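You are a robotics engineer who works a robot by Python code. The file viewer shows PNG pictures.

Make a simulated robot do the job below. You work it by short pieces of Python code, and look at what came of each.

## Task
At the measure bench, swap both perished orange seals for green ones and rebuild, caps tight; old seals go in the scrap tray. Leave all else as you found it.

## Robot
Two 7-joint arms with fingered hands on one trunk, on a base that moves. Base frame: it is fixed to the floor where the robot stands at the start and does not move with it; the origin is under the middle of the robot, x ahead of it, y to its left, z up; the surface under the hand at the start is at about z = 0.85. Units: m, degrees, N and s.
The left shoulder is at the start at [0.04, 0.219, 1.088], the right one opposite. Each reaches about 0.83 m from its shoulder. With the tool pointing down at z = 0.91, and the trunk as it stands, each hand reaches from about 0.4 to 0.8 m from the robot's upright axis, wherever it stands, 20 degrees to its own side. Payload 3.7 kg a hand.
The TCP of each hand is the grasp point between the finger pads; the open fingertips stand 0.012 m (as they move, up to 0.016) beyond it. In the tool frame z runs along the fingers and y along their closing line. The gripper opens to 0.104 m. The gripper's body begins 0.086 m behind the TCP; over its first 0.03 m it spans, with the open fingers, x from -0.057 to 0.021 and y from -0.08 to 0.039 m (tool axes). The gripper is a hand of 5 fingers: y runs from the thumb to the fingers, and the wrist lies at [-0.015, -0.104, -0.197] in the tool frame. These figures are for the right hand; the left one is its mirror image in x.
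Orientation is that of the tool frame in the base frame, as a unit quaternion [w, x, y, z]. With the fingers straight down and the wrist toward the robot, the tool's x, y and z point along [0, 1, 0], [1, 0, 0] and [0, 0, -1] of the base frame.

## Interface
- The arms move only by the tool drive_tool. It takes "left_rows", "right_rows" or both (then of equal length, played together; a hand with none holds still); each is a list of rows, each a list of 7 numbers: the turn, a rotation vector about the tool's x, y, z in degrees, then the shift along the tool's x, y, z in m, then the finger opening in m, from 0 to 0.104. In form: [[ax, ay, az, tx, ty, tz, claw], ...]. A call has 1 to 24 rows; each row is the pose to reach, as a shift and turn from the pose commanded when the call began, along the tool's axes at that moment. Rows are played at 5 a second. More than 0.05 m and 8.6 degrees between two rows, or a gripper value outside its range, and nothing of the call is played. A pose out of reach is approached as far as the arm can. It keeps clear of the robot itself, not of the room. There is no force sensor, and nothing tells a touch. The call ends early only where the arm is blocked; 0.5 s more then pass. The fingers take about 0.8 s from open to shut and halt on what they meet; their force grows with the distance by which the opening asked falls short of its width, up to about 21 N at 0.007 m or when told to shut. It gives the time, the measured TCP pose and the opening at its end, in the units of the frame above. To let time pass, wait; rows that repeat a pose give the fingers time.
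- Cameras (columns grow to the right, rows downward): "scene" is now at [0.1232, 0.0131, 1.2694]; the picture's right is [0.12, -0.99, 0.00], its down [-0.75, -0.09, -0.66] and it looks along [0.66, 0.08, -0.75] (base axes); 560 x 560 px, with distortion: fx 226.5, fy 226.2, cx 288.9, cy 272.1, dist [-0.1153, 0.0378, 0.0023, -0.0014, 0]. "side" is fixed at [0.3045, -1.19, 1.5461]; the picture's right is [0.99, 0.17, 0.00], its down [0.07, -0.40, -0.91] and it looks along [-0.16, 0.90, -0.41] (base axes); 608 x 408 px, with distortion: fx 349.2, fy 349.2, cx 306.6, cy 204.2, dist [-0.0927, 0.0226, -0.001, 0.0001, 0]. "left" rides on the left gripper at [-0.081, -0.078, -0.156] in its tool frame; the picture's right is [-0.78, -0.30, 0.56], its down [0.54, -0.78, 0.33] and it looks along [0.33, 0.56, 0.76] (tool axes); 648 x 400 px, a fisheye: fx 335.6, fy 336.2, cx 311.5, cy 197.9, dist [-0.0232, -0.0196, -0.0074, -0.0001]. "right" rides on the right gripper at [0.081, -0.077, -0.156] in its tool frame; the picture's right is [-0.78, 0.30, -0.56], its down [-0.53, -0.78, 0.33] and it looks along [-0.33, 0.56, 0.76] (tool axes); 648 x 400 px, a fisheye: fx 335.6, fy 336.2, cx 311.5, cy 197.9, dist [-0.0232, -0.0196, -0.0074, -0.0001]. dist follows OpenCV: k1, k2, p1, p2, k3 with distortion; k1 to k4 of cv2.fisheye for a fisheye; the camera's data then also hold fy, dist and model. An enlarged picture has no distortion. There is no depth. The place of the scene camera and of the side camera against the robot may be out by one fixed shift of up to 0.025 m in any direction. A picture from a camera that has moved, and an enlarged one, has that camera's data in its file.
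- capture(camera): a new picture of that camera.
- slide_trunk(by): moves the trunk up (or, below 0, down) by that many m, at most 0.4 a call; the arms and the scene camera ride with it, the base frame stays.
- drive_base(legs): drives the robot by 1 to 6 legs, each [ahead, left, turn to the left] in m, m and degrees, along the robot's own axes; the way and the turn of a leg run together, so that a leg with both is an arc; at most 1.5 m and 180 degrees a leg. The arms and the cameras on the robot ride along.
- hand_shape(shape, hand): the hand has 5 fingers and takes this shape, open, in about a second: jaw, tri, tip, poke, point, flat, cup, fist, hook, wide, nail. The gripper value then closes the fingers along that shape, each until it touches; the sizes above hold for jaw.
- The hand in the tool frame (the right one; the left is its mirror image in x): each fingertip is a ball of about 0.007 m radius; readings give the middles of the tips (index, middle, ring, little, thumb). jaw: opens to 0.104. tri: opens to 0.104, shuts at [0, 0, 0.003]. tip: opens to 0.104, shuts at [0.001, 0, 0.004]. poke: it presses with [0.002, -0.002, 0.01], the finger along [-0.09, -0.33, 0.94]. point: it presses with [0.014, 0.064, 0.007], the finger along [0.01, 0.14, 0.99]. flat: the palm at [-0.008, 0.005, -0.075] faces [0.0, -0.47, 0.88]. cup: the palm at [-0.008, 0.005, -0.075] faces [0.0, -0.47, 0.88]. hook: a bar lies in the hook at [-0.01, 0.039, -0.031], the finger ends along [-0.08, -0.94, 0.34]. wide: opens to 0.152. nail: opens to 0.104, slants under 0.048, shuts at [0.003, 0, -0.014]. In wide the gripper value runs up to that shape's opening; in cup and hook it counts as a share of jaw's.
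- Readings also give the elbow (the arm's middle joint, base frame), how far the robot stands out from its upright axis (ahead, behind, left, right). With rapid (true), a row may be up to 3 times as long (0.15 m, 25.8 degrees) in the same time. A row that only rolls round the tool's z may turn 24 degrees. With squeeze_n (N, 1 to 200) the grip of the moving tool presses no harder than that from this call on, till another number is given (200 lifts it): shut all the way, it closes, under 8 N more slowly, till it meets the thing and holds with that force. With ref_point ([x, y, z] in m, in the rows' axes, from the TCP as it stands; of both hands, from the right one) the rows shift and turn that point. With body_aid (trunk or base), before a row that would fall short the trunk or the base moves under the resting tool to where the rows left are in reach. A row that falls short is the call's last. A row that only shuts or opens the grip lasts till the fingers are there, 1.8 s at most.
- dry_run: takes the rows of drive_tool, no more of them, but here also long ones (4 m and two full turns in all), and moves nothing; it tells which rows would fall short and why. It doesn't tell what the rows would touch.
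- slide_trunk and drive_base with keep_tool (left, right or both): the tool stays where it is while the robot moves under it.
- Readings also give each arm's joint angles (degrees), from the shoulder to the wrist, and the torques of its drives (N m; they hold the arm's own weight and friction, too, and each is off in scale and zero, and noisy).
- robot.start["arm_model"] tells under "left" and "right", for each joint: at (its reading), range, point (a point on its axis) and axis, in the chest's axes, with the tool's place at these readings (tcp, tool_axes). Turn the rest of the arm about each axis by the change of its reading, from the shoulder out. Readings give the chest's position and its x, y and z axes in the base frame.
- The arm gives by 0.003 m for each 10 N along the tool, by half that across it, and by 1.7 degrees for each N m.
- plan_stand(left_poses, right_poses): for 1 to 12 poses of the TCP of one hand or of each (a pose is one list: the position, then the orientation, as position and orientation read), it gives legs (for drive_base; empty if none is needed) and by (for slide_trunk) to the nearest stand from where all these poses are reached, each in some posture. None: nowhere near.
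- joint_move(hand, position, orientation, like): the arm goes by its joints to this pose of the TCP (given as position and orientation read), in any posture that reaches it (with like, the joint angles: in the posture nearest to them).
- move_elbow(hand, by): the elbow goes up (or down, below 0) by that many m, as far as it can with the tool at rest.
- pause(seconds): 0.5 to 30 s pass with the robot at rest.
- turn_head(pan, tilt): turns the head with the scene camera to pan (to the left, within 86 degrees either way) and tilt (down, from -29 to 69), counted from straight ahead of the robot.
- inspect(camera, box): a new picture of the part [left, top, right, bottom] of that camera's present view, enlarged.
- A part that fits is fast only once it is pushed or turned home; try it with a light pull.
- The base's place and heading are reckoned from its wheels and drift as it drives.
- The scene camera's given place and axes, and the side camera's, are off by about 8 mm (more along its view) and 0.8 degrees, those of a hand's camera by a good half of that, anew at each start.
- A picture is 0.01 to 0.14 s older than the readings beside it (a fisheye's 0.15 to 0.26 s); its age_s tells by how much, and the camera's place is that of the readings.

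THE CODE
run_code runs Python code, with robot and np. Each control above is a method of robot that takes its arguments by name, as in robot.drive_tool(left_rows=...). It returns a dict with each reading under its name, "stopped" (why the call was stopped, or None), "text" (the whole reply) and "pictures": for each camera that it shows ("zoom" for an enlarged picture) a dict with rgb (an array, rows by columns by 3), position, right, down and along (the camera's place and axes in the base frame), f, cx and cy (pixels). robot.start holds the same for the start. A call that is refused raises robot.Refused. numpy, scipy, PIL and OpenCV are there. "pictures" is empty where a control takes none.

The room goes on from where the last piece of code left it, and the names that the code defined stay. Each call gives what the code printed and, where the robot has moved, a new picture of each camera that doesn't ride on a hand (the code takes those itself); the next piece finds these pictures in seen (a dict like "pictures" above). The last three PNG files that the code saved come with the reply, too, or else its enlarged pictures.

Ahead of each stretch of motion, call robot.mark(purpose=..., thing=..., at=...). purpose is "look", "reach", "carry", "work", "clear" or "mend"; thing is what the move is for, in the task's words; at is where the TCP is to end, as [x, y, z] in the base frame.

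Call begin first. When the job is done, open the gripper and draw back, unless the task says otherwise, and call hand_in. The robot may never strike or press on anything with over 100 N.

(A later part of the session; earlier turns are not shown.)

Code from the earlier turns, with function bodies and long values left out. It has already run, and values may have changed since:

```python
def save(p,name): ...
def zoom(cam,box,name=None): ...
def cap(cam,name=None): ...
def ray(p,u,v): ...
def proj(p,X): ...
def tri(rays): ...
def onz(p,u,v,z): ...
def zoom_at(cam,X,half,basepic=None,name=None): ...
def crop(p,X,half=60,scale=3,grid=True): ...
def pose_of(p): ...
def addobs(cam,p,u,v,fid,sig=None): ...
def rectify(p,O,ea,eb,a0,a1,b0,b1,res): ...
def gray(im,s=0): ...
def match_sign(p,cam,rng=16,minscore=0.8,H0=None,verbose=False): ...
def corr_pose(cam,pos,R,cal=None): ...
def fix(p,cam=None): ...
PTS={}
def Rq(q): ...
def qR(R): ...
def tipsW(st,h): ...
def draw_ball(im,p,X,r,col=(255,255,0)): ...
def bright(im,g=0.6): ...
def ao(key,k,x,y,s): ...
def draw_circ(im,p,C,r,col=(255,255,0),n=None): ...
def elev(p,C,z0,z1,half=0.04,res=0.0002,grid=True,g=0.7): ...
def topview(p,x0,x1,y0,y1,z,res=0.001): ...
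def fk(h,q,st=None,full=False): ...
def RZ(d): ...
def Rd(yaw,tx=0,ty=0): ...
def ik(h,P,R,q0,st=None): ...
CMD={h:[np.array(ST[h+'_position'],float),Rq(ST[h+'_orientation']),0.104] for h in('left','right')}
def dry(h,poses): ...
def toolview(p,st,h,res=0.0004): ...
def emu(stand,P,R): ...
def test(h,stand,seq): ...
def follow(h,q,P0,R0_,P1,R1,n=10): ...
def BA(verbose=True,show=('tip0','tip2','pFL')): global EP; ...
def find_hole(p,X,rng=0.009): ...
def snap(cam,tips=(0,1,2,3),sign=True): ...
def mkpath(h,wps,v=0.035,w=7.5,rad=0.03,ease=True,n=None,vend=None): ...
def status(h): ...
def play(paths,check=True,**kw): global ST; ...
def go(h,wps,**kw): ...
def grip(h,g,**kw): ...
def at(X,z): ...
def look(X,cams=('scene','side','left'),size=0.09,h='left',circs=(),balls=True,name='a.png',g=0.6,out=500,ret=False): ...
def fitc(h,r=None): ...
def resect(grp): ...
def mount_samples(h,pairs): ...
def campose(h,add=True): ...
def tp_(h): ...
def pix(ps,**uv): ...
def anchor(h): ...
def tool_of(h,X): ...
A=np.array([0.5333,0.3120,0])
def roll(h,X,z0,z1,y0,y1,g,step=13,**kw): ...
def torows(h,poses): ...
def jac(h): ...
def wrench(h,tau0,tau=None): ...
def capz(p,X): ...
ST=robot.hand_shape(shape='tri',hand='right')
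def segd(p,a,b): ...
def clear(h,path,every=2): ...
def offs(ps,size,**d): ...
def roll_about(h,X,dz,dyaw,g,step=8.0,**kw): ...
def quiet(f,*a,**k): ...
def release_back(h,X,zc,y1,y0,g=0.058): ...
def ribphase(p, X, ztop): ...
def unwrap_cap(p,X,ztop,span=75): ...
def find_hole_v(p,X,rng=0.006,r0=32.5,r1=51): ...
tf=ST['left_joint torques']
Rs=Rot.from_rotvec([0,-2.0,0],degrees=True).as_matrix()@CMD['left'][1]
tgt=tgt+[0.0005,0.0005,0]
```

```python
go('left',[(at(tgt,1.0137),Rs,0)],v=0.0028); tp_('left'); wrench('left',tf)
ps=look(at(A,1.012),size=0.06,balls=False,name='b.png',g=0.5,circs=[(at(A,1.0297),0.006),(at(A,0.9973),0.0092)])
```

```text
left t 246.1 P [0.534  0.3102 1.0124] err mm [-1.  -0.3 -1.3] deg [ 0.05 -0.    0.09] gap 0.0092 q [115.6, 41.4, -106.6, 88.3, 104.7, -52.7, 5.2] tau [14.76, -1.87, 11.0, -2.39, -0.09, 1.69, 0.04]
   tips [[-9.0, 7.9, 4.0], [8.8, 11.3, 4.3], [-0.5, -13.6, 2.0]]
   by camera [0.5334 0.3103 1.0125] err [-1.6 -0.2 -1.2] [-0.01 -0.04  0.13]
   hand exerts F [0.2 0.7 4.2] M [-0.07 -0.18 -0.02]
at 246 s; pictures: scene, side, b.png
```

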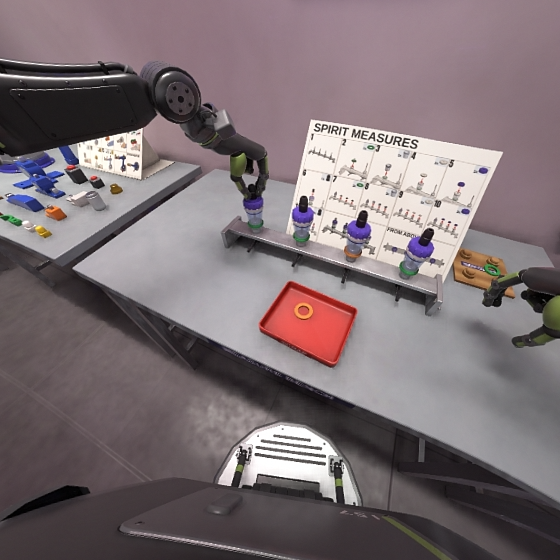

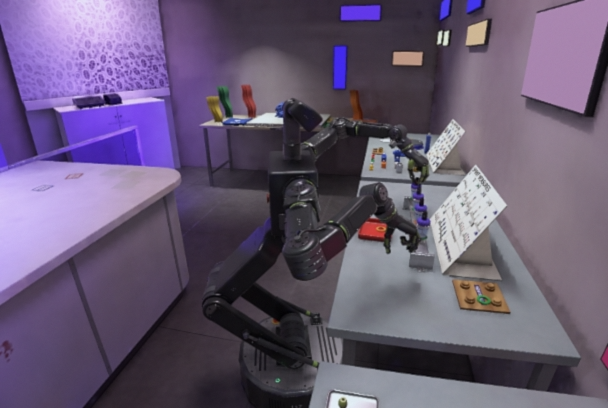

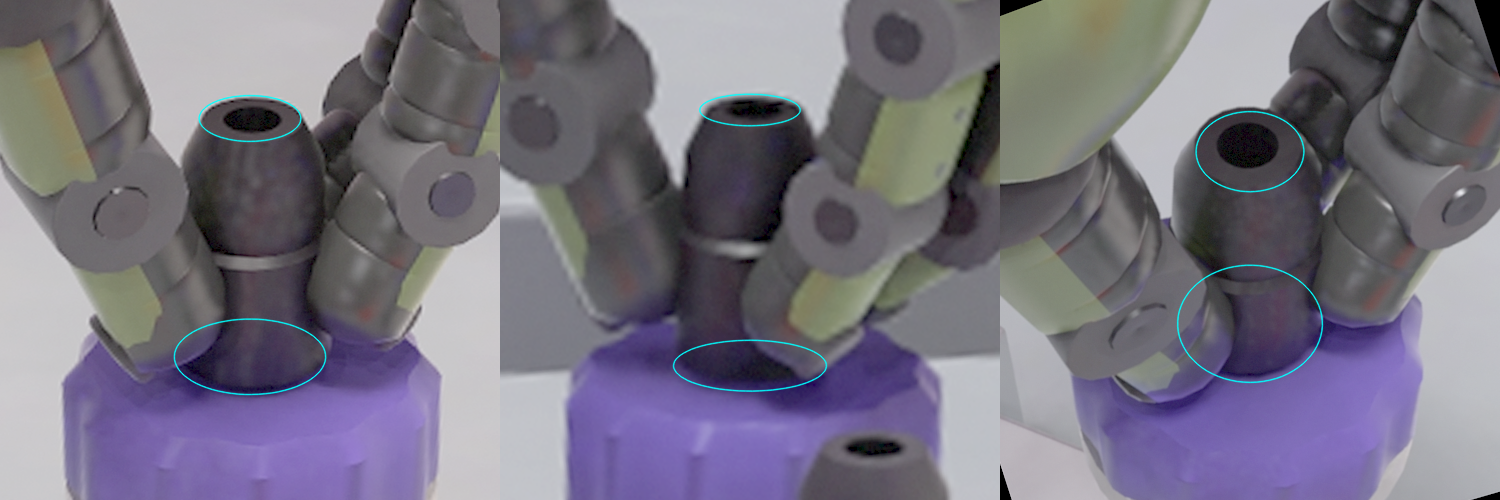

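```python
robot.mark(purpose='clear',thing='black spout of the left measure',at=at(A,1.06).tolist())
play({'left':[(at(tgt,1.0135),Rs,0.04)]*3})
Cc=at(PTS['tip2'],0)
robot.mark(purpose='reach',thing='black spout of the third measure',at=at(Cc,1.013).tolist())
pth=mkpath('left',[(at(tgt,1.05),None,0.04),(at(A,1.075)+[-0.002,-0.02,0],Rd(-27),0.04),(at(Cc,1.075),Rd(-35),0.04),(at(Cc,1.05),Rd(-35),0.04)],v=[0.015,0.025,0.038,0.014],rad=0.02)
clear('left',pth)
for sg in(1,-1): print(dry('left',[(at(Cc,1.06),Rd(-35),0.04),(at(Cc,0.994),Rd(-35),0.04)]+[(at(Cc,0.994),Rd(-35+sg*a),0.04) for a in range(10,170,10)]).split('\n')[0][:200])
play({'left':pth}); tp_('left')
ps=look(at(Cc,1.035),circs=[(at(Cc,1.0297),0.006)],size=0.09,name='b.png')
fin=look(at(A,0.98),cams=('scene','side'),size=0.14,balls=False,name='a.png',circs=[(at(A,1.0297),0.006)])
```

```text
left t 247.8 P [0.5344 0.311  1.0136] err mm [-0.6  0.5  0.1] deg [-0.04 -0.07  0.09] gap 0.0411 q [115.5, 41.3, -106.5, 88.1, 104.8, -52.7, 5.1] tau [12.52, -2.5, 9.31, -2.12, -0.05, 1.06, 0.03]
   tips [[-8.4, 27.1, 3.3], [9.1, 26.9, 4.5], [-0.1, -29.2, 1.8]]
left {'upper': (0.297, 12, 'tip0'), 'fore': (0.16, 0, 'tip0'), 'wrist': (0.088, 0, 'tip0'), 'palm': (0.027, 0, 'tip0'), 'cam': (0.162, 0, 'tip0')} [ 120.   13. -103.   83.  107.  -53.   21.]
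left hand would fall short: row 15, 16, 17, 18 (row 15: the arm would meet the robot's body; short by 0.0 m and 9.0 degrees; no clear posture reaches the last pose from here; it does with the base 0.0
left hand would fall short: row 12, 13, 14, 15, 16, 17, 18 (row 12: joint 2, 4, 6 at its end (1 is at the shoulder); short by 0.001 m and 8.0 degrees; no clear posture reaches the last pose from here;
left t 250.9 P [0.5233 0.0717 1.0485] err mm [-2.5 -0.2 -1.5] deg [ 0.1   0.31 -0.08] gap 0.041 q [120.7, 12.5, -102.8, 83.6, 107.9, -53.5, 21.0] tau [12.34, 2.39, 7.91, -3.85, -0.13, 1.0, 0.05]
   tips [[-8.4, 27.1, 3.3], [9.1, 26.9, 4.5], [-0.1, -29.2, 1.8]]
   by camera [0.5235 0.071  1.0485] err [-2.3 -0.9 -1.5] [ 0.15  0.31 -0.17]
at 251 s; pictures: scene, side, b.png, a.png
```

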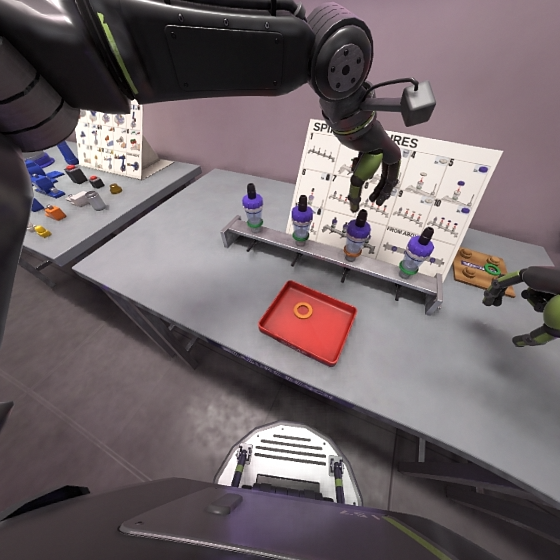

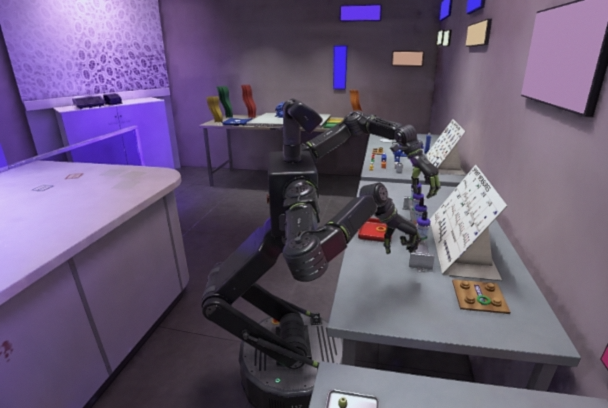

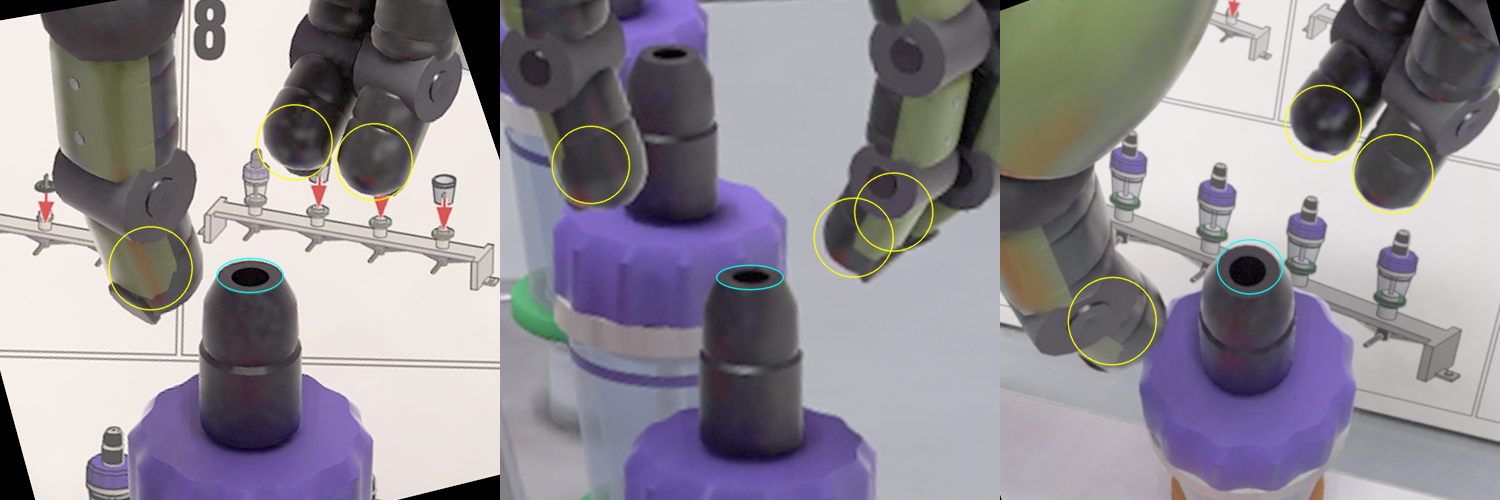

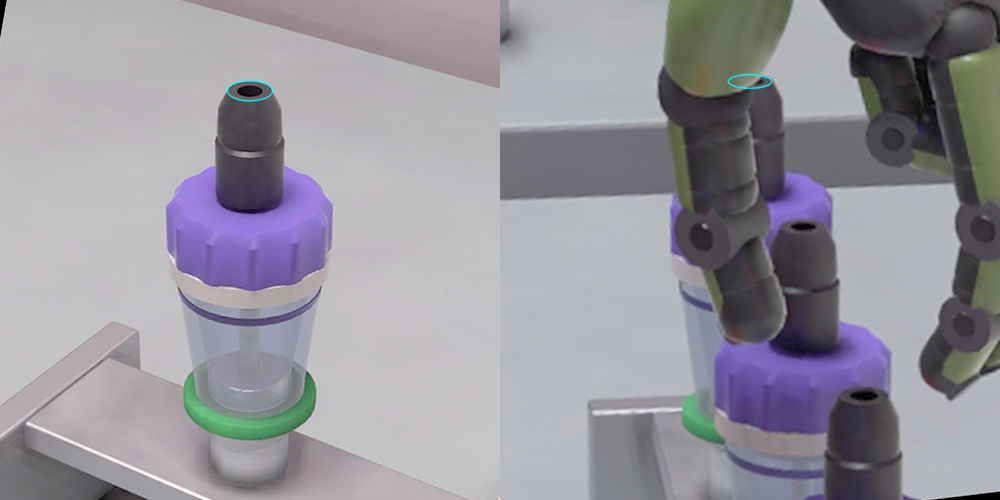

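```python
tgt=Cc+[0.0013,0.0004,0]
go('left',[(at(tgt,1.038),None,0.04),(at(tgt,1.014),None,0.04)],v=0.011)
pp=look(at(Cc,1.015),circs=[(at(Cc,1.0297),0.006)],size=0.08,name='a.png')
grip('left',0.0,squeeze_n=15); fitc('left')
robot.mark(purpose='work',thing='black spout of the third measure',at=at(tgt,1.042).tolist())
go('left',[(at(tgt,1.042),None,0.0)],v=0.006); fitc('left')
ps=look(at(Cc,1.025),size=0.08,balls=False,name='b.png')
```

```text
left t 252.2 P [0.5252 0.0719 1.0142] err mm [-1.9 -0.4  0.2] deg [ 0.1   0.31 -0.08] gap 0.041 q [118.0, 12.8, -104.8, 86.1, 103.9, -50.1, 23.6] tau [12.34, 1.99, 7.86, -2.98, -0.13, 1.11, 0.08]
   tips [[-8.4, 27.1, 3.3], [9.1, 26.9, 4.5], [-0.1, -29.2, 1.8]]
left t 253.9 P [0.5255 0.0716 1.0143] err mm [-1.6 -0.7  0.3] deg [ 0.1   0.31 -0.08] gap 0.0114 q [118.0, 12.8, -104.7, 86.1, 103.9, -50.0, 23.6] tau [12.84, 2.83, 8.21, -2.58, -0.04, 0.74, 0.04]
   tips [[-8.8, 10.9, 4.1], [9.5, 11.1, 3.7], [-0.2, -16.5, 3.0]]
   grip centre tool mm [ 0.5 -1.2] radius 8.3 world [0.5247 0.0727 1.0107]
left t 255.6 P [0.5251 0.0725 1.0405] err mm [-2.   0.2 -1.5] deg [ 0.1   0.31 -0.08] gap 0.0103 q [119.9, 12.5, -103.4, 84.1, 106.9, -52.5, 21.6] tau [13.14, 2.09, 7.9, -3.68, -0.08, 0.88, -0.01]
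   tips [[-8.8, 10.9, 4.1], [9.4, 9.1, 4.3], [0.1, -14.9, 2.8]]
   grip centre tool mm [-0.8 -0.8] radius 7.2 world [0.524  0.0723 1.0368]
at 256 s; pictures: scene, side, a.png, b.png
```

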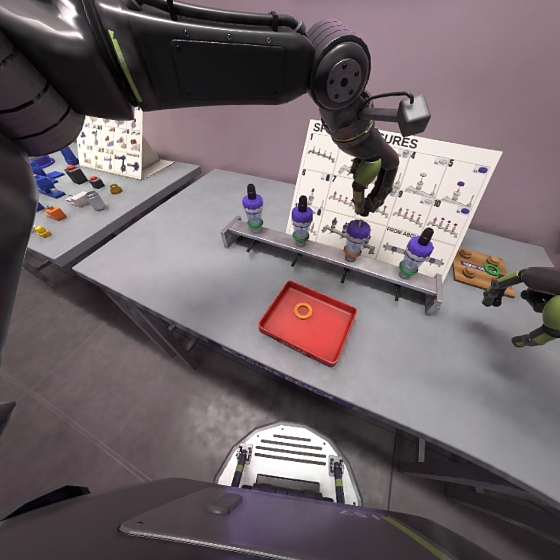

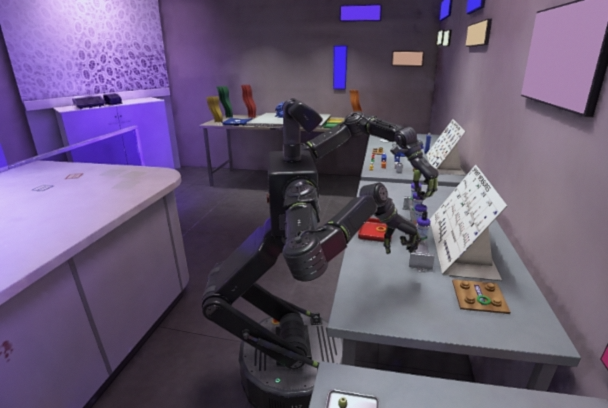

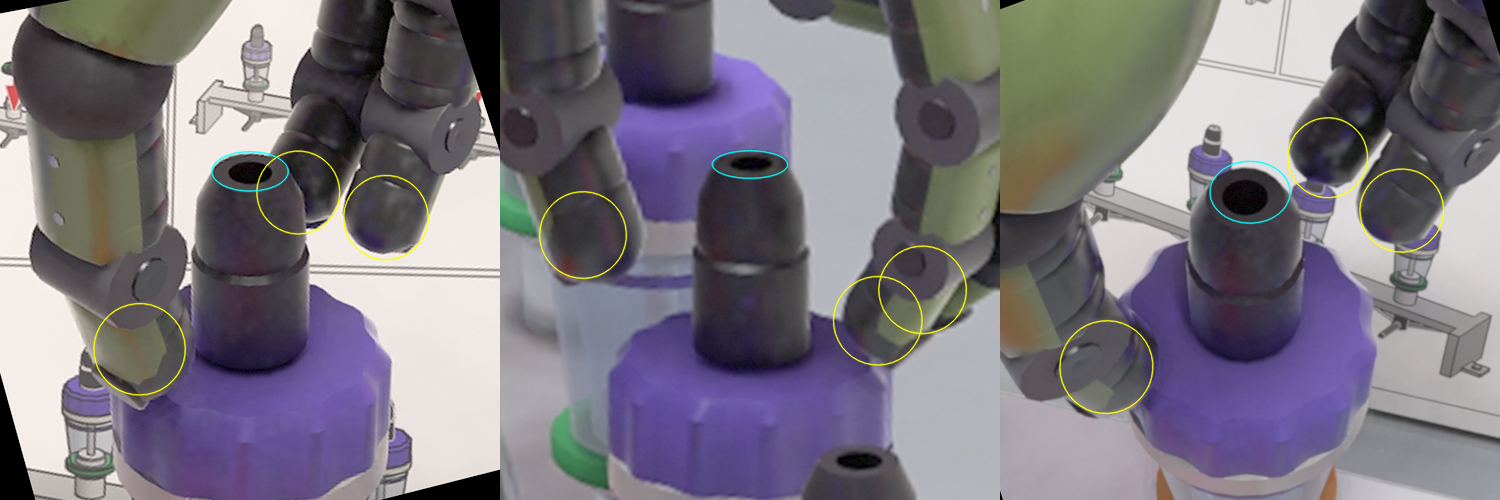

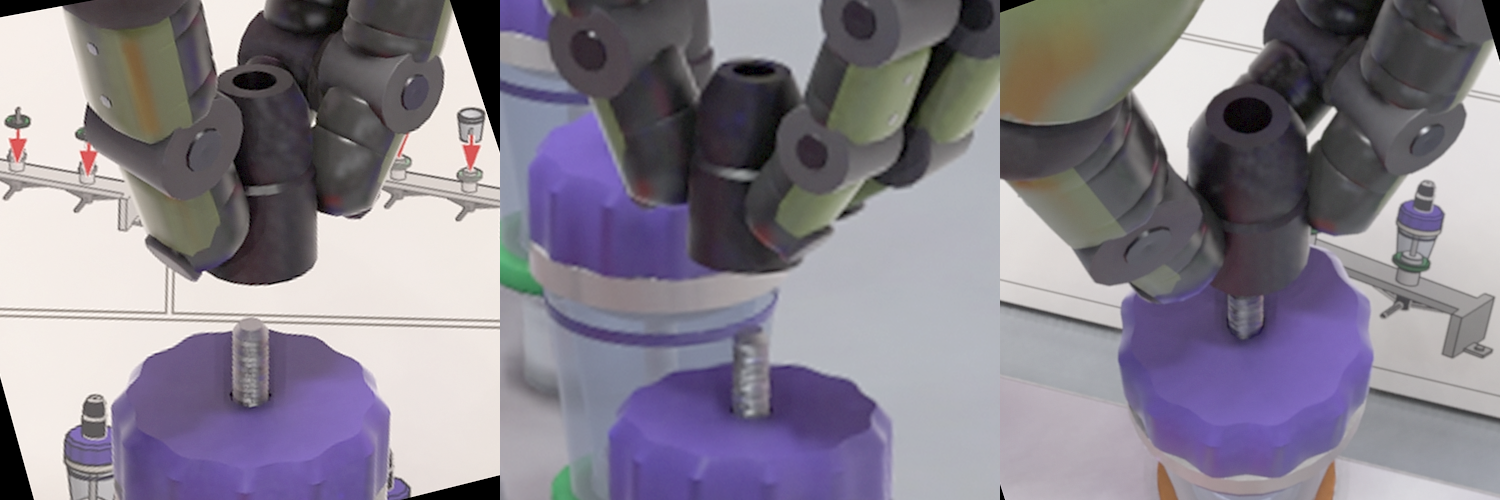

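```python
top=pix(ps,scene=(255,80),side=(254,69),left=(245,116))
off=CMD['left'][0][2]-(top[2]-0.0322); print('TCP above base',off)
spC=np.array([0.42,0.27,0]); zd_=0.849+off-0.0008
robot.mark(purpose='carry',thing='black spout of the third measure',at=at(spC,zd_).tolist())
pth=mkpath('left',[(at(tgt,1.052)+[-0.02,0.01,0],None,0),(np.array([0.44,0.21,1.03]),Rd(-25),0),(at(spC,0.93),Rd(-25),0),(at(spC,zd_+0.008),Rd(-25),0),(at(spC,zd_),Rd(-25),0)],v=[0.02,0.038,0.036,0.022,0.004],rad=0.03)
clear('left',pth); play({'left':pth}); tp_('left')
pp=look(at(spC,0.868),circs=[(at(spC,0.849),0.0092)],size=0.08,balls=False,name='b.png')
```

```text
[0.5268 0.0719 1.0558] [1.07 0.25 1.18]
TCP above base 0.018385059151855954
left {'upper': (0.301, 0, 'tip0'), 'fore': (0.15, 14, 'tip0'), 'wrist': (0.112, 10, 'tip0'), 'palm': (0.049, 0, 'tip2'), 'cam': (0.186, 0, 'tip2')} [ 112.   51. -122.  120.   72.  -38.   38.]
left t 258.9 P [0.419  0.2691 0.8664] err mm [-1.  -0.9 -0.2] deg [ 0.29  0.18 -0.16] gap 0.0106 q [113.3, 50.5, -123.1, 120.6, 71.8, -38.4, 39.0] tau [9.84, -3.29, 8.52, -0.22, -0.2, 0.69, 0.06]
   tips [[-9.2, 9.5, 3.0], [8.7, 9.0, 2.6], [0.1, -14.9, 2.8]]
   by camera [0.4192 0.2688 0.8668] err [-0.8 -1.2  0.2] [ 0.3   0.11 -0.12]
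at 259 s; pictures: scene, side, b.png
```

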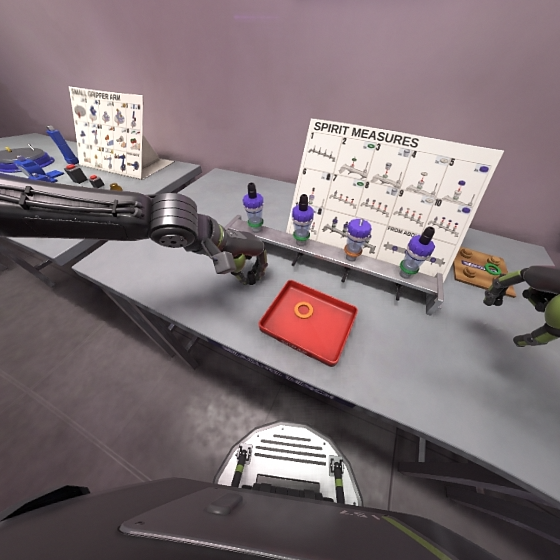

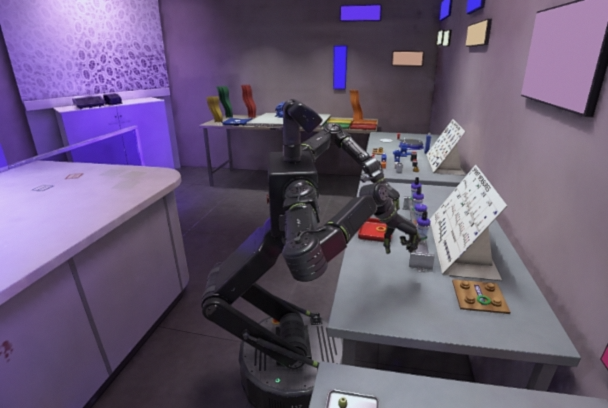

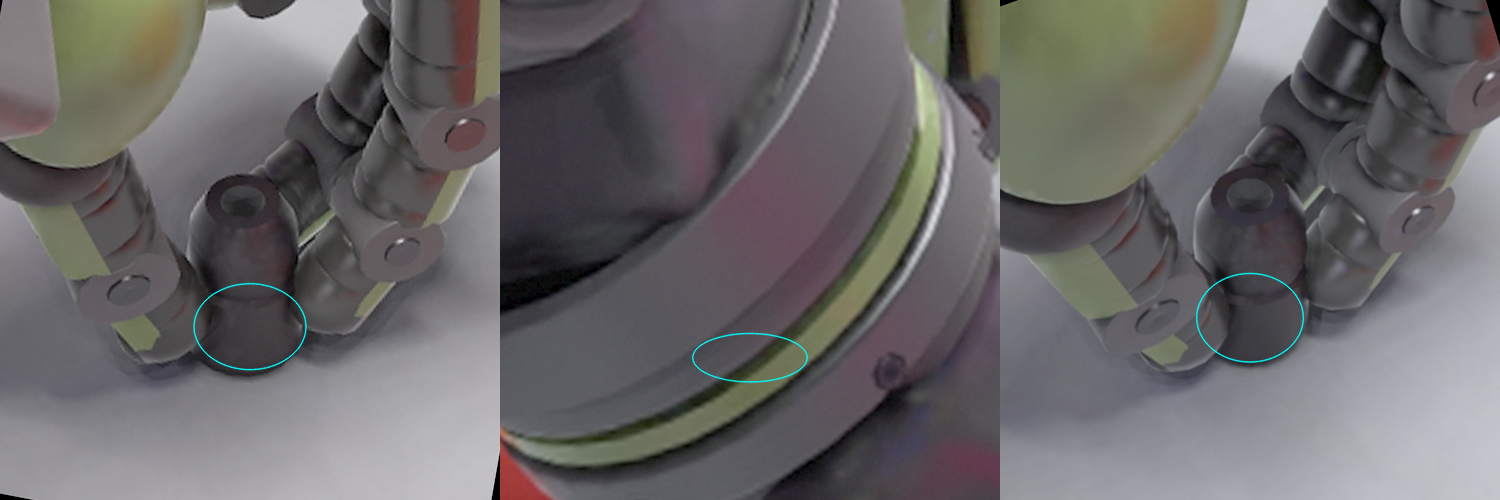

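```python
robot.mark(purpose='clear',thing='black spout of the third measure',at=at(spC,0.93).tolist())
P=at(spC,zd_-0.0008); R=CMD['left'][1]
play({'left':[(P,R,0.0),(P,R,0.038),(P,R,0.038),(P,R,0.038),(P,R,0.038)]})
pspC=look(at(spC,0.868),cams=('scene','left'),circs=[(at(spC,0.849),0.0092)],size=0.08,balls=False,name='a.png')
Cg=Cc+[0.0008,0.0003,0]
robot.mark(purpose='reach',thing='purple cap of the third measure',at=at(Cc,0.9935).tolist())
pth=mkpath('left',[(at(spC,0.93),None,0.038),(np.array([0.44,0.21,1.04]),Rd(-55),0.064),(at(Cg,1.055),Rd(-108),0.064),(at(Cg,1.02),Rd(-115),0.064),(at(Cg,0.9938),Rd(-115),0.064)],v=[0.028,0.036,0.036,0.02,0.012],rad=0.022)
clear('left',pth); play({'left':pth}); tp_('left'); tfC0=ST['left_joint torques']
gC0=look(at(Cc,0.995),size=0.1,name='b.png'); print(capz(gC0['scene'],Cc))
```

```text
left t 261.5 P [0.419  0.2687 0.8654] err mm [-1.  -1.3 -0.4] deg [ 0.29  0.18 -0.16] gap 0.0392 q [113.1, 50.4, -123.1, 120.4, 71.6, -38.2, 39.0] tau [10.04, -3.82, 8.57, -0.86, -0.19, 0.83, 0.07]
   tips [[-9.4, 25.7, 3.8], [7.9, 25.0, 3.1], [-0.1, -27.1, 2.5]]
left {'upper': (0.191, 18, 'tip0'), 'fore': (0.095, 18, 'tip1'), 'wrist': (0.065, 18, 'tip2'), 'palm': (0.003, 18, 'tip2'), 'cam': (0.107, 18, 'tip1')} [100.  -7. -89.  33. 133. -97. -84.]
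left t 266.2 P [0.5259 0.0717 0.9929] err mm [-0.7 -0.5 -0.9] deg [ 0.11 -0.02 -0.18] gap 0.0618 q [101.2, -6.1, -90.4, 35.6, 134.9, -95.3, -83.8] tau [14.95, 1.82, 5.62, -0.14, 0.64, 0.21, 0.04]
   tips [[-8.6, 38.9, 3.7], [7.9, 39.1, 3.8], [0.3, -39.4, 3.1]]
   by camera [0.5243 0.0745 0.9931] err [-2.2  2.4 -0.7] [ 0.22 -0.   -0.2 ]
1.0083
at 266 s; pictures: scene, side, a.png, b.png
```

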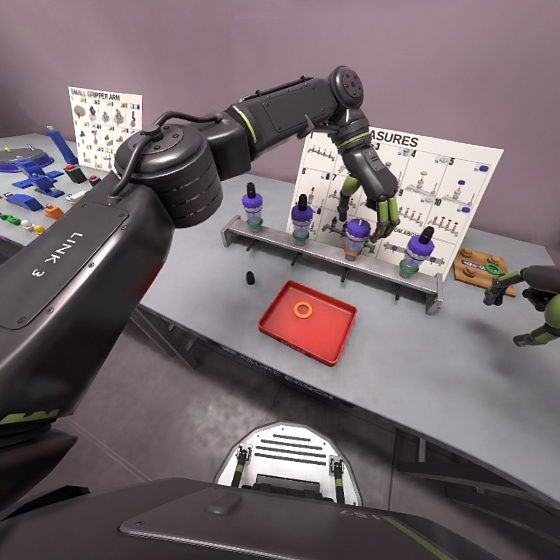

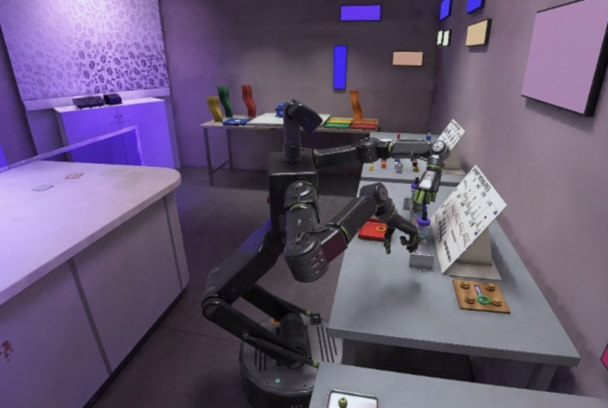

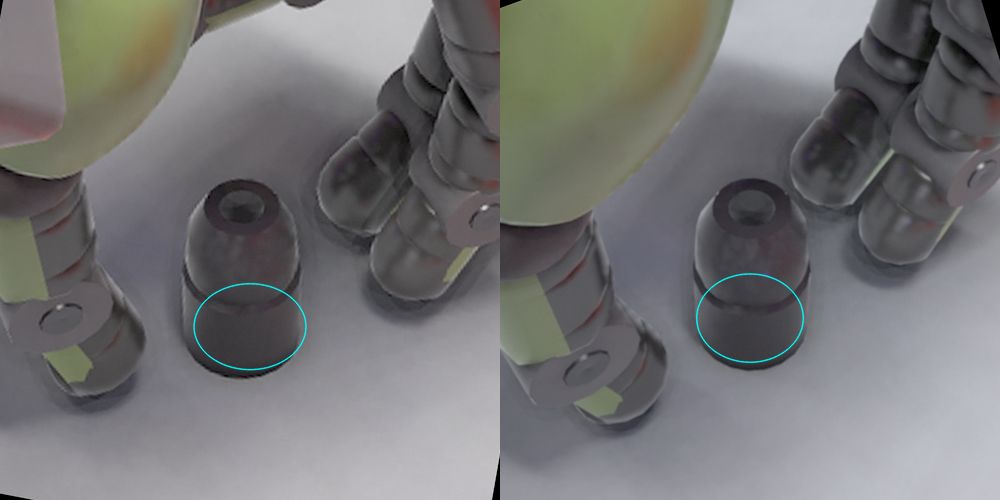

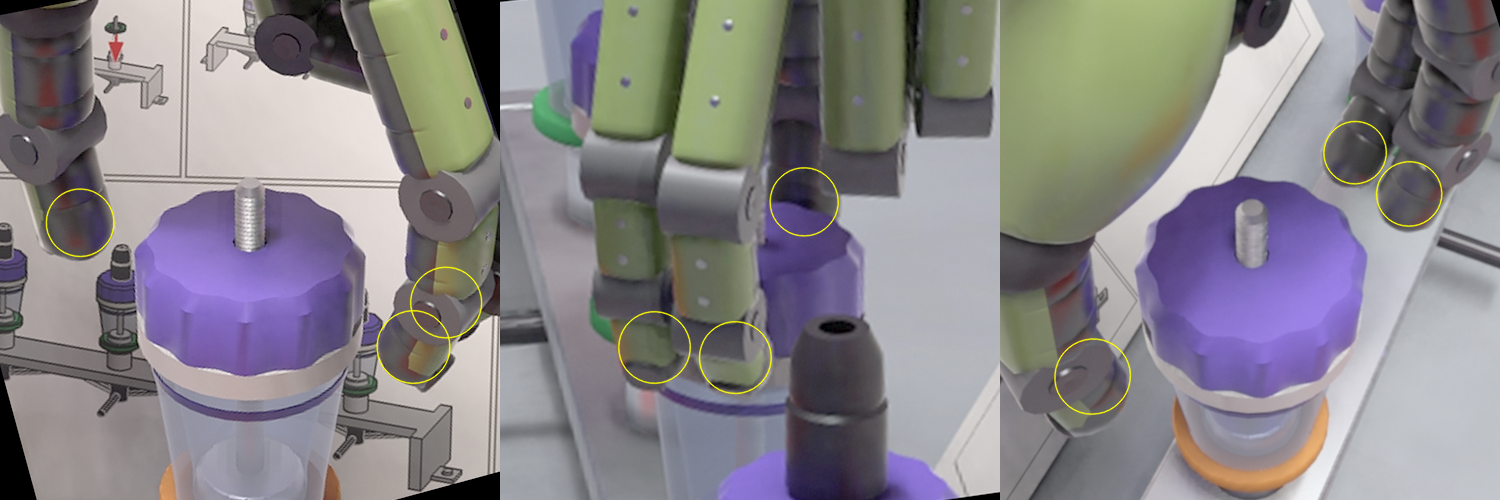

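```python
grip('left',0.0,squeeze_n=200); fitc('left')
seq=[look(at(Cc,0.995),size=0.08,balls=False,name=None)]; gCt=seq[0]
robot.mark(purpose='work',thing='purple cap of the third measure',at=at(Cc,0.995).tolist())
roll('left',Cc,0,0,-115,-100,0.0,step=8)
seq.append(look(at(Cc,0.995),size=0.08,balls=False,name=None))
roll('left',Cc,0.9938,0.9945,-100,80,0.0,step=15); fitc('left')
seq.append(look(at(Cc,0.995),size=0.08,balls=False,name=None)); print([capz(s['scene'],Cc) for s in seq])
save(np.vstack([np.hstack([bright(s['left']['rgb'],0.5) for s in seq]),np.hstack([bright(s['scene']['rgb'],0.5) for s in seq])]),'b.png')
```

```text
left t 268.1 P [0.5253 0.0718 0.9921] err mm [-1.3 -0.4 -1.7] deg [ 0.25  0.06 -0.18] gap 0.0362 q [101.2, -6.2, -90.4, 35.4, 134.9, -95.5, -83.9] tau [16.14, 1.81, 6.38, -0.68, 0.94, 0.57, -0.02]
   tips [[-8.8, 26.2, 3.7], [8.9, 26.0, 3.9], [0.3, -25.6, 3.6]]
   grip centre tool mm [-0.2  1. ] radius 19.6 world [0.5247 0.071  0.9884]
left t 269.2 P [0.5237 0.0722 0.9936] err mm [-2.9  0.  -0.2] deg [ 0.24  0.09 -0.55] gap 0.0346 q [101.7, 2.2, -90.5, 51.1, 132.9, -82.1, -66.6] tau [16.01, 2.88, 8.25, -2.22, 0.47, 1.52, 0.08]
   tips [[-10.2, 23.0, 3.8], [8.0, 26.7, 4.1], [3.8, -27.0, 2.8]]
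left t 272.2 P [0.5265 0.0716 0.994 ] err mm [-0.1 -0.6 -0.5] deg [0.02 0.23 0.13] gap 0.0343 q [110.9, -19.5, -101.0, 51.0, 88.1, -113.4, 127.3] tau [13.6, 5.63, 5.13, -3.12, -0.61, -1.5, 0.07]
   tips [[-8.8, 24.3, 4.4], [8.2, 24.9, 2.9], [-1.2, -27.3, 3.7]]
   grip centre tool mm [ 0.6 -0.7] radius 19.7 world [0.5258 0.071  0.9903]
[np.float64(1.0082), np.float64(1.0084), np.float64(1.0095)]
at 272 s; pictures: scene, side, b.png
```

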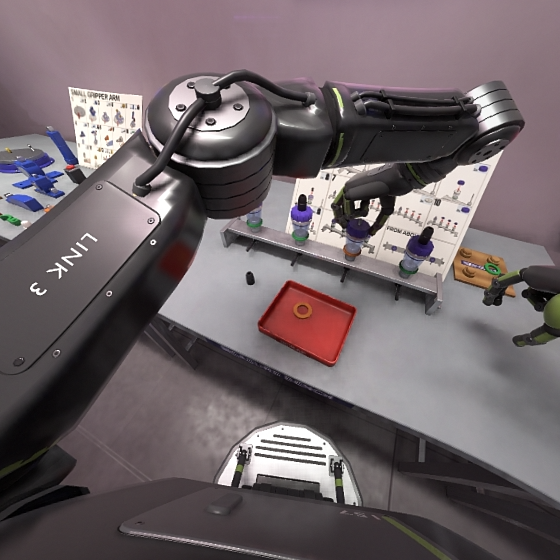

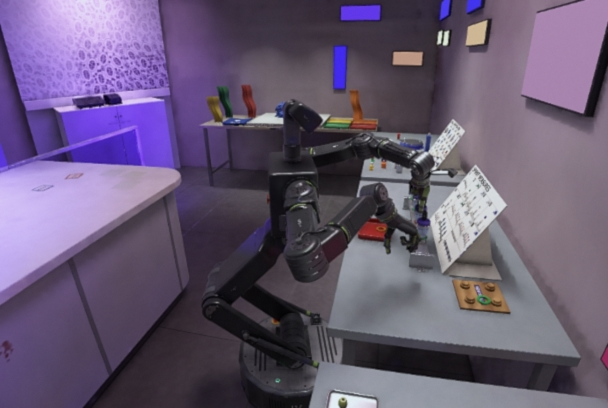

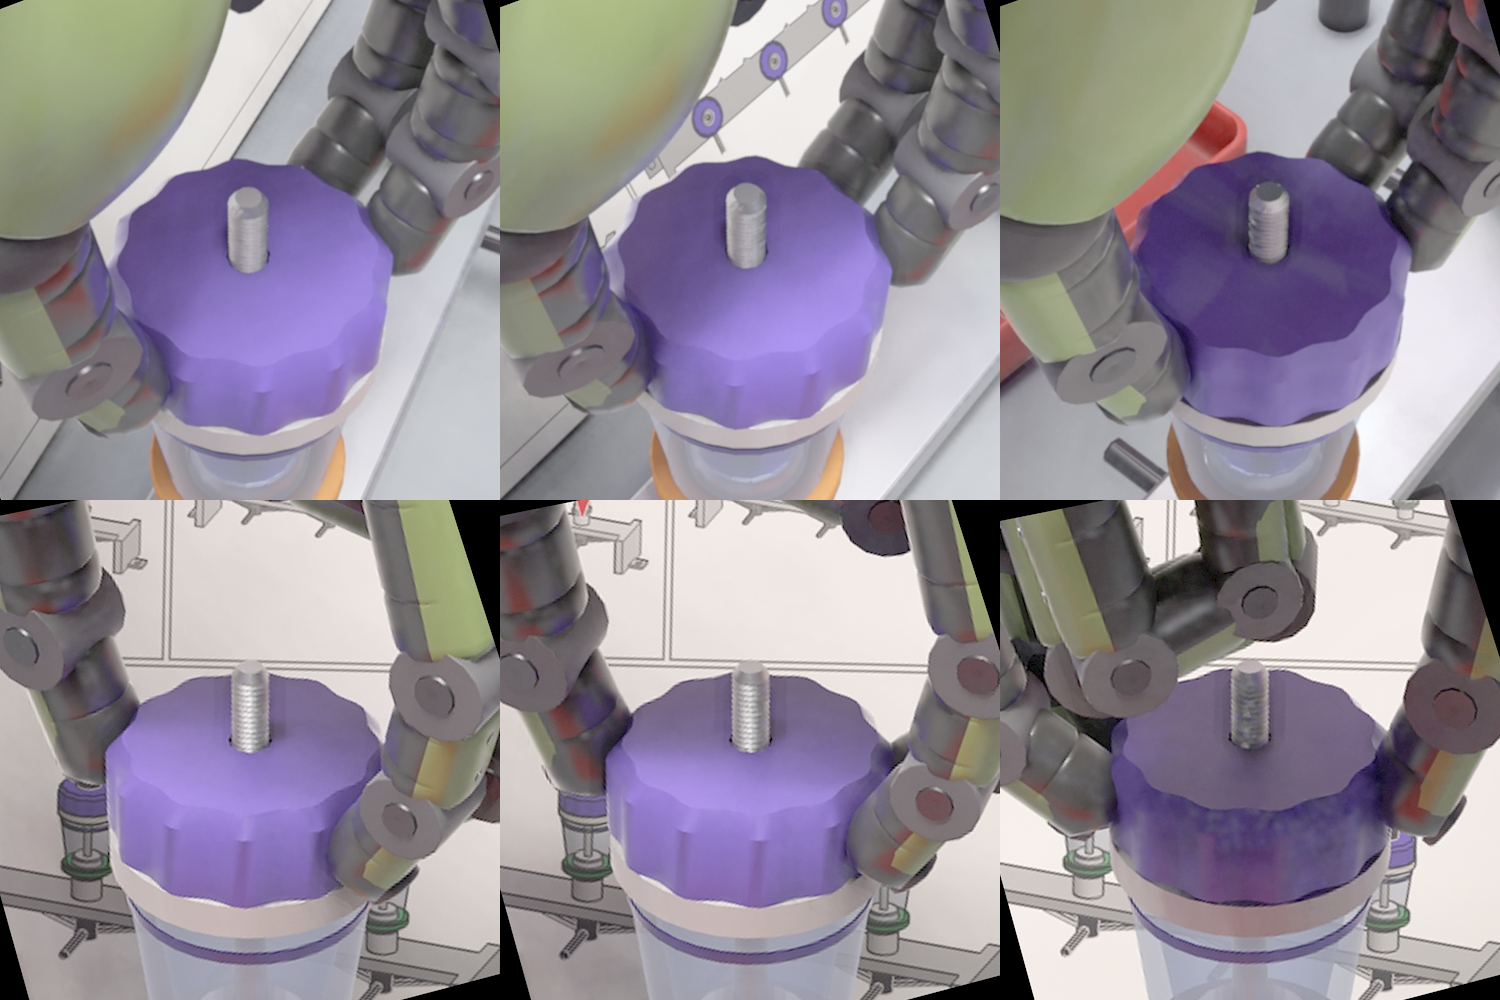

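```python
zc=0.9945; ycur=80; zprev=1.0095
for k in range(5):
    quiet(release_back,'left',Cg,zc,ycur,-118); quiet(grip,'left',0.0,squeeze_n=14)
    quiet(roll,'left',Cg,zc,zc+(0.003 if k==4 else 0.0008),-118,82,0.0,step=16); ycur=82; status('left'); zc+=0.00055
    g7=look(at(Cc,0.995),size=0.08,balls=False,name='b.png'); z=capz(g7['scene'],Cc); print('stroke',k+2,'cap',z,z-zprev); zprev=z
```

```text
left t 281.5 P [0.5244 0.0714 0.994 ] err mm [-2.2 -0.8 -1.3] deg [ 0.69 -0.05  0.2 ] gap 0.0366 q [110.1, -20.4, -100.0, 49.3, 86.7, -115.1, 128.5] tau [14.54, 4.64, 5.21, -3.46, -0.93, -0.05, 0.26]
   tips [[-8.7, 24.9, 3.9], [8.7, 23.9, 4.3], [-0.3, -28.2, 2.7]]
stroke 2 cap 1.0096 9.999999999998899e-05
left t 291.2 P [0.5266 0.0717 0.9949] err mm [ 0.  -0.5 -1. ] deg [0.12 0.11 0.09] gap 0.0366 q [110.3, -20.3, -100.8, 49.2, 87.9, -114.3, 128.4] tau [13.01, 3.94, 4.63, -3.02, -0.51, -0.42, 0.1]
   tips [[-7.9, 25.0, 4.2], [9.0, 25.1, 3.5], [-1.0, -27.6, 2.8]]
stroke 3 cap 1.01 0.00039999999999995595
left t 300.5 P [0.5254 0.073  0.9964] err mm [-1.2  0.8 -0. ] deg [ 0.22 -0.13  0.2 ] gap 0.0363 q [109.1, -19.8, -98.2, 49.8, 84.9, -115.8, 128.5] tau [12.95, 5.53, 4.81, -2.0, -0.63, -0.06, 0.15]
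   tips [[-8.0, 25.1, 4.5], [9.5, 24.0, 4.3], [-0.7, -27.8, 3.3]]
stroke 4 cap 1.0111 0.001100000000000101
left t 310.1 P [0.5258 0.0713 0.9959] err mm [-0.8 -0.9 -1.1] deg [0.35 0.09 0.32] gap 0.0374 q [111.4, -20.8, -102.6, 48.7, 90.0, -113.7, 128.1] tau [12.67, 3.98, 4.45, -2.74, -0.33, -0.44, 0.11]
   tips [[-8.6, 24.6, 4.1], [8.8, 26.6, 3.8], [-0.1, -26.9, 2.8]]
stroke 5 cap 1.0111 0.0
left t 319.7 P [0.525  0.0719 1.0001] err mm [-1.6 -0.3  0.4] deg [ 0.34 -0.02 -0.02] gap 0.0357 q [111.1, -20.4, -100.7, 49.0, 88.2, -114.7, 128.0] tau [12.24, 4.57, 4.29, -3.1, -0.38, -0.38, 0.12]
   tips [[-8.7, 24.6, 3.9], [7.9, 25.2, 4.0], [-1.1, -27.0, 3.1]]
stroke 6 cap 1.0147 0.0035999999999998256
at 320 s; pictures: scene, side, b.png
```

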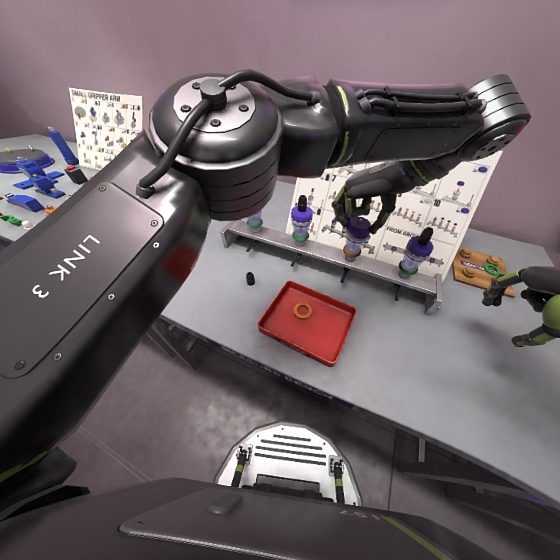

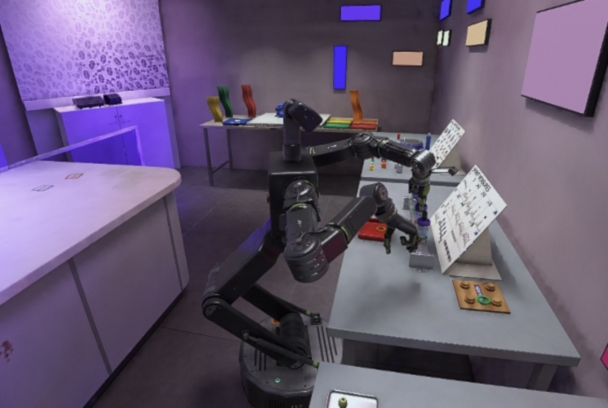

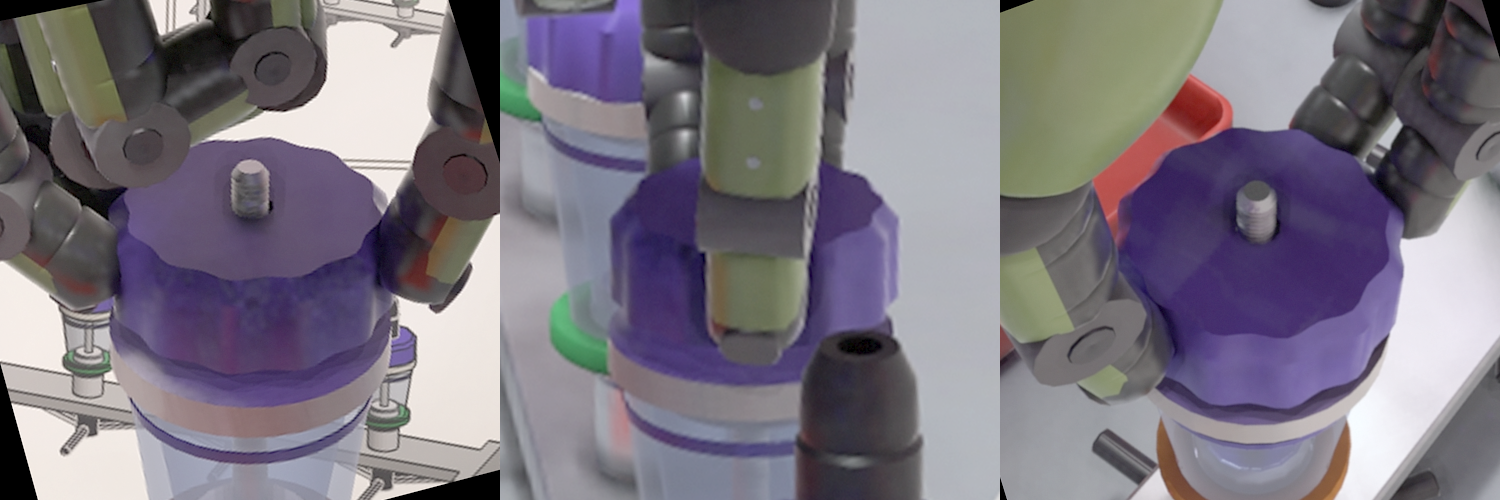

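```python
capC=np.array([0.425,0.355,0]); P0=CMD['left'][0].copy()
robot.mark(purpose='carry',thing='purple cap of the third measure',at=at(capC,0.862).tolist())
pth=mkpath('left',[(at(P0,1.008),None,0),(at(P0,1.03),Rd(72),0),(at(P0,1.055),Rd(60),0),(np.array([0.44,0.25,1.04]),Rd(5),0),(at(capC,0.93),Rd(-20),0),(at(capC,0.872),Rd(-20),0),(at(capC,0.8622),Rd(-20),0)],v=[0.007,0.011,0.02,0.038,0.036,0.022,0.005],rad=0.02,w=7.8)
print(len(pth)); clear('left',pth); play({'left':pth}); tp_('left')
pp=look(at(capC,0.865),cams=('scene','left'),circs=[(at(capC,0.849),0.0225)],size=0.1,balls=False,name='b.png')
```

```text
23
left {'upper': (0.225, 0, 'tip1'), 'fore': (0.118, 0, 'tip3'), 'wrist': (0.072, 0, 'tip2'), 'palm': (0.011, 0, 'tip2'), 'cam': (0.125, 0, 'sign')} [  95.   64. -102.  114.   78.  -46.   19.]
left t 324.6 P [0.4252 0.3554 0.863 ] err mm [0.2 0.4 0.8] deg [ 0.23 -0.12  0.21] gap 0.0351 q [90.4, 64.3, -96.5, 114.3, 75.5, -49.0, 20.0] tau [8.52, 1.07, 8.59, 0.29, -0.16, 0.62, -0.02]
   tips [[-7.4, 25.1, 4.3], [9.4, 25.0, 3.8], [-0.4, -27.3, 2.7]]
   by camera [0.4247 0.3535 0.8644] err [-0.3 -1.5  2.2] [ 0.24 -0.01  0.27]
at 325 s; pictures: scene, side, b.png
```

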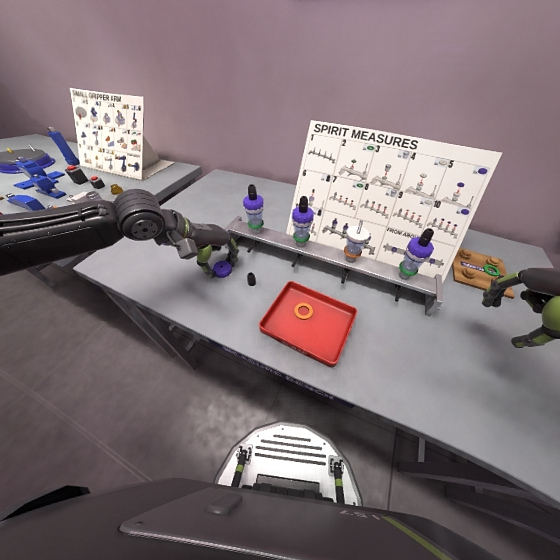

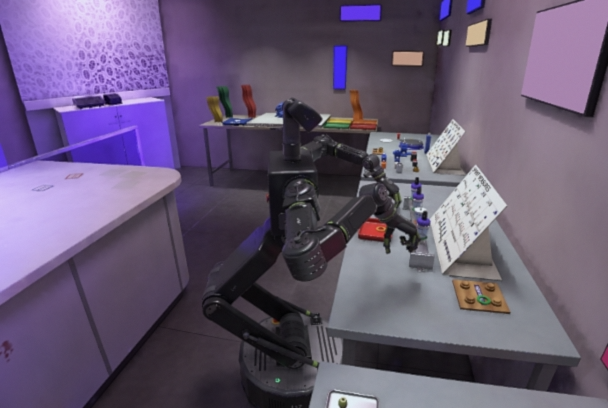

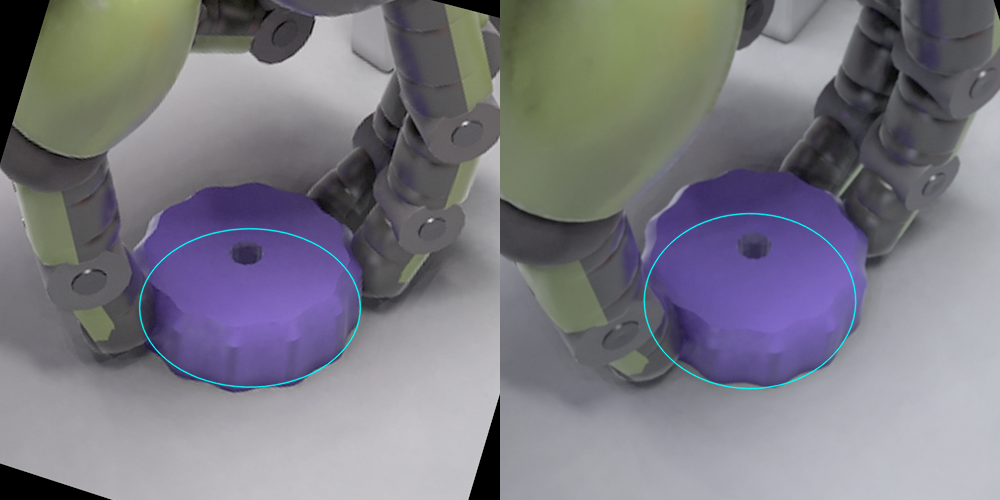

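```python
robot.mark(purpose='clear',thing='purple cap of the third measure',at=at(capC,0.93).tolist())
grip('left',0.064)
pcapC=look(at(capC,0.865),cams=('scene','left'),circs=[(at(capC,0.865),0.0034)],size=0.1,balls=False,name='a.png')
robot.mark(purpose='reach',thing='chamber of the third measure',at=at(Cc,0.952).tolist())
pth=mkpath('left',[(at(capC,0.94),None,0.064),(np.array([0.44,0.25,1.04]),Rd(-32),0.064),(at(Cg,1.055),Rd(-50),0.064),(at(Cg,1.0),Rd(-50),0.064)],v=[0.028,0.038,0.038,0.018],rad=0.025)
clear('left',pth); play({'left':pth}); tp_('left')
ps=look(at(Cc,0.975),circs=[(at(Cc,0.9815),0.0225),(at(Cc,1.011),0.002)],size=0.13,name='b.png')
```

```text
left t 326.7 P [0.426  0.3545 0.8615] err mm [ 1.  -0.5 -0.7] deg [ 0.32 -0.06 -0.2 ] gap 0.0652 q [90.3, 64.2, -96.5, 114.0, 75.8, -48.7, 19.3] tau [8.67, -0.29, 8.02, 0.83, -0.02, 0.73, 0.05]
   tips [[-9.1, 39.3, 4.6], [8.4, 39.0, 5.2], [-0.7, -40.5, 2.9]]
left {'upper': (0.229, 16, 'tip0'), 'fore': (0.125, 16, 'tip1'), 'wrist': (0.07, 16, 'tip2'), 'palm': (0.009, 16, 'tip2'), 'cam': (0.146, 16, 'tip2')} [101.  14. -86.  82.  98. -61.   4.]
left t 331.2 P [0.5255 0.0728 1.0001] err mm [-1.1  0.6  0.1] deg [ 0.11  0.04 -0.12] gap 0.0653 q [102.3, 14.8, -87.3, 82.6, 98.6, -60.4, 3.9] tau [13.91, 0.66, 8.91, -1.22, 0.09, 0.92, 0.03]
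   tips [[-9.1, 39.3, 4.6], [8.4, 39.0, 5.2], [-0.7, -40.5, 2.9]]
   by camera [0.5245 0.0733 0.9997] err [-2.1  1.2 -0.3] [ 0.14  0.06 -0.02]
at 331 s; pictures: scene, side, a.png, b.png
```

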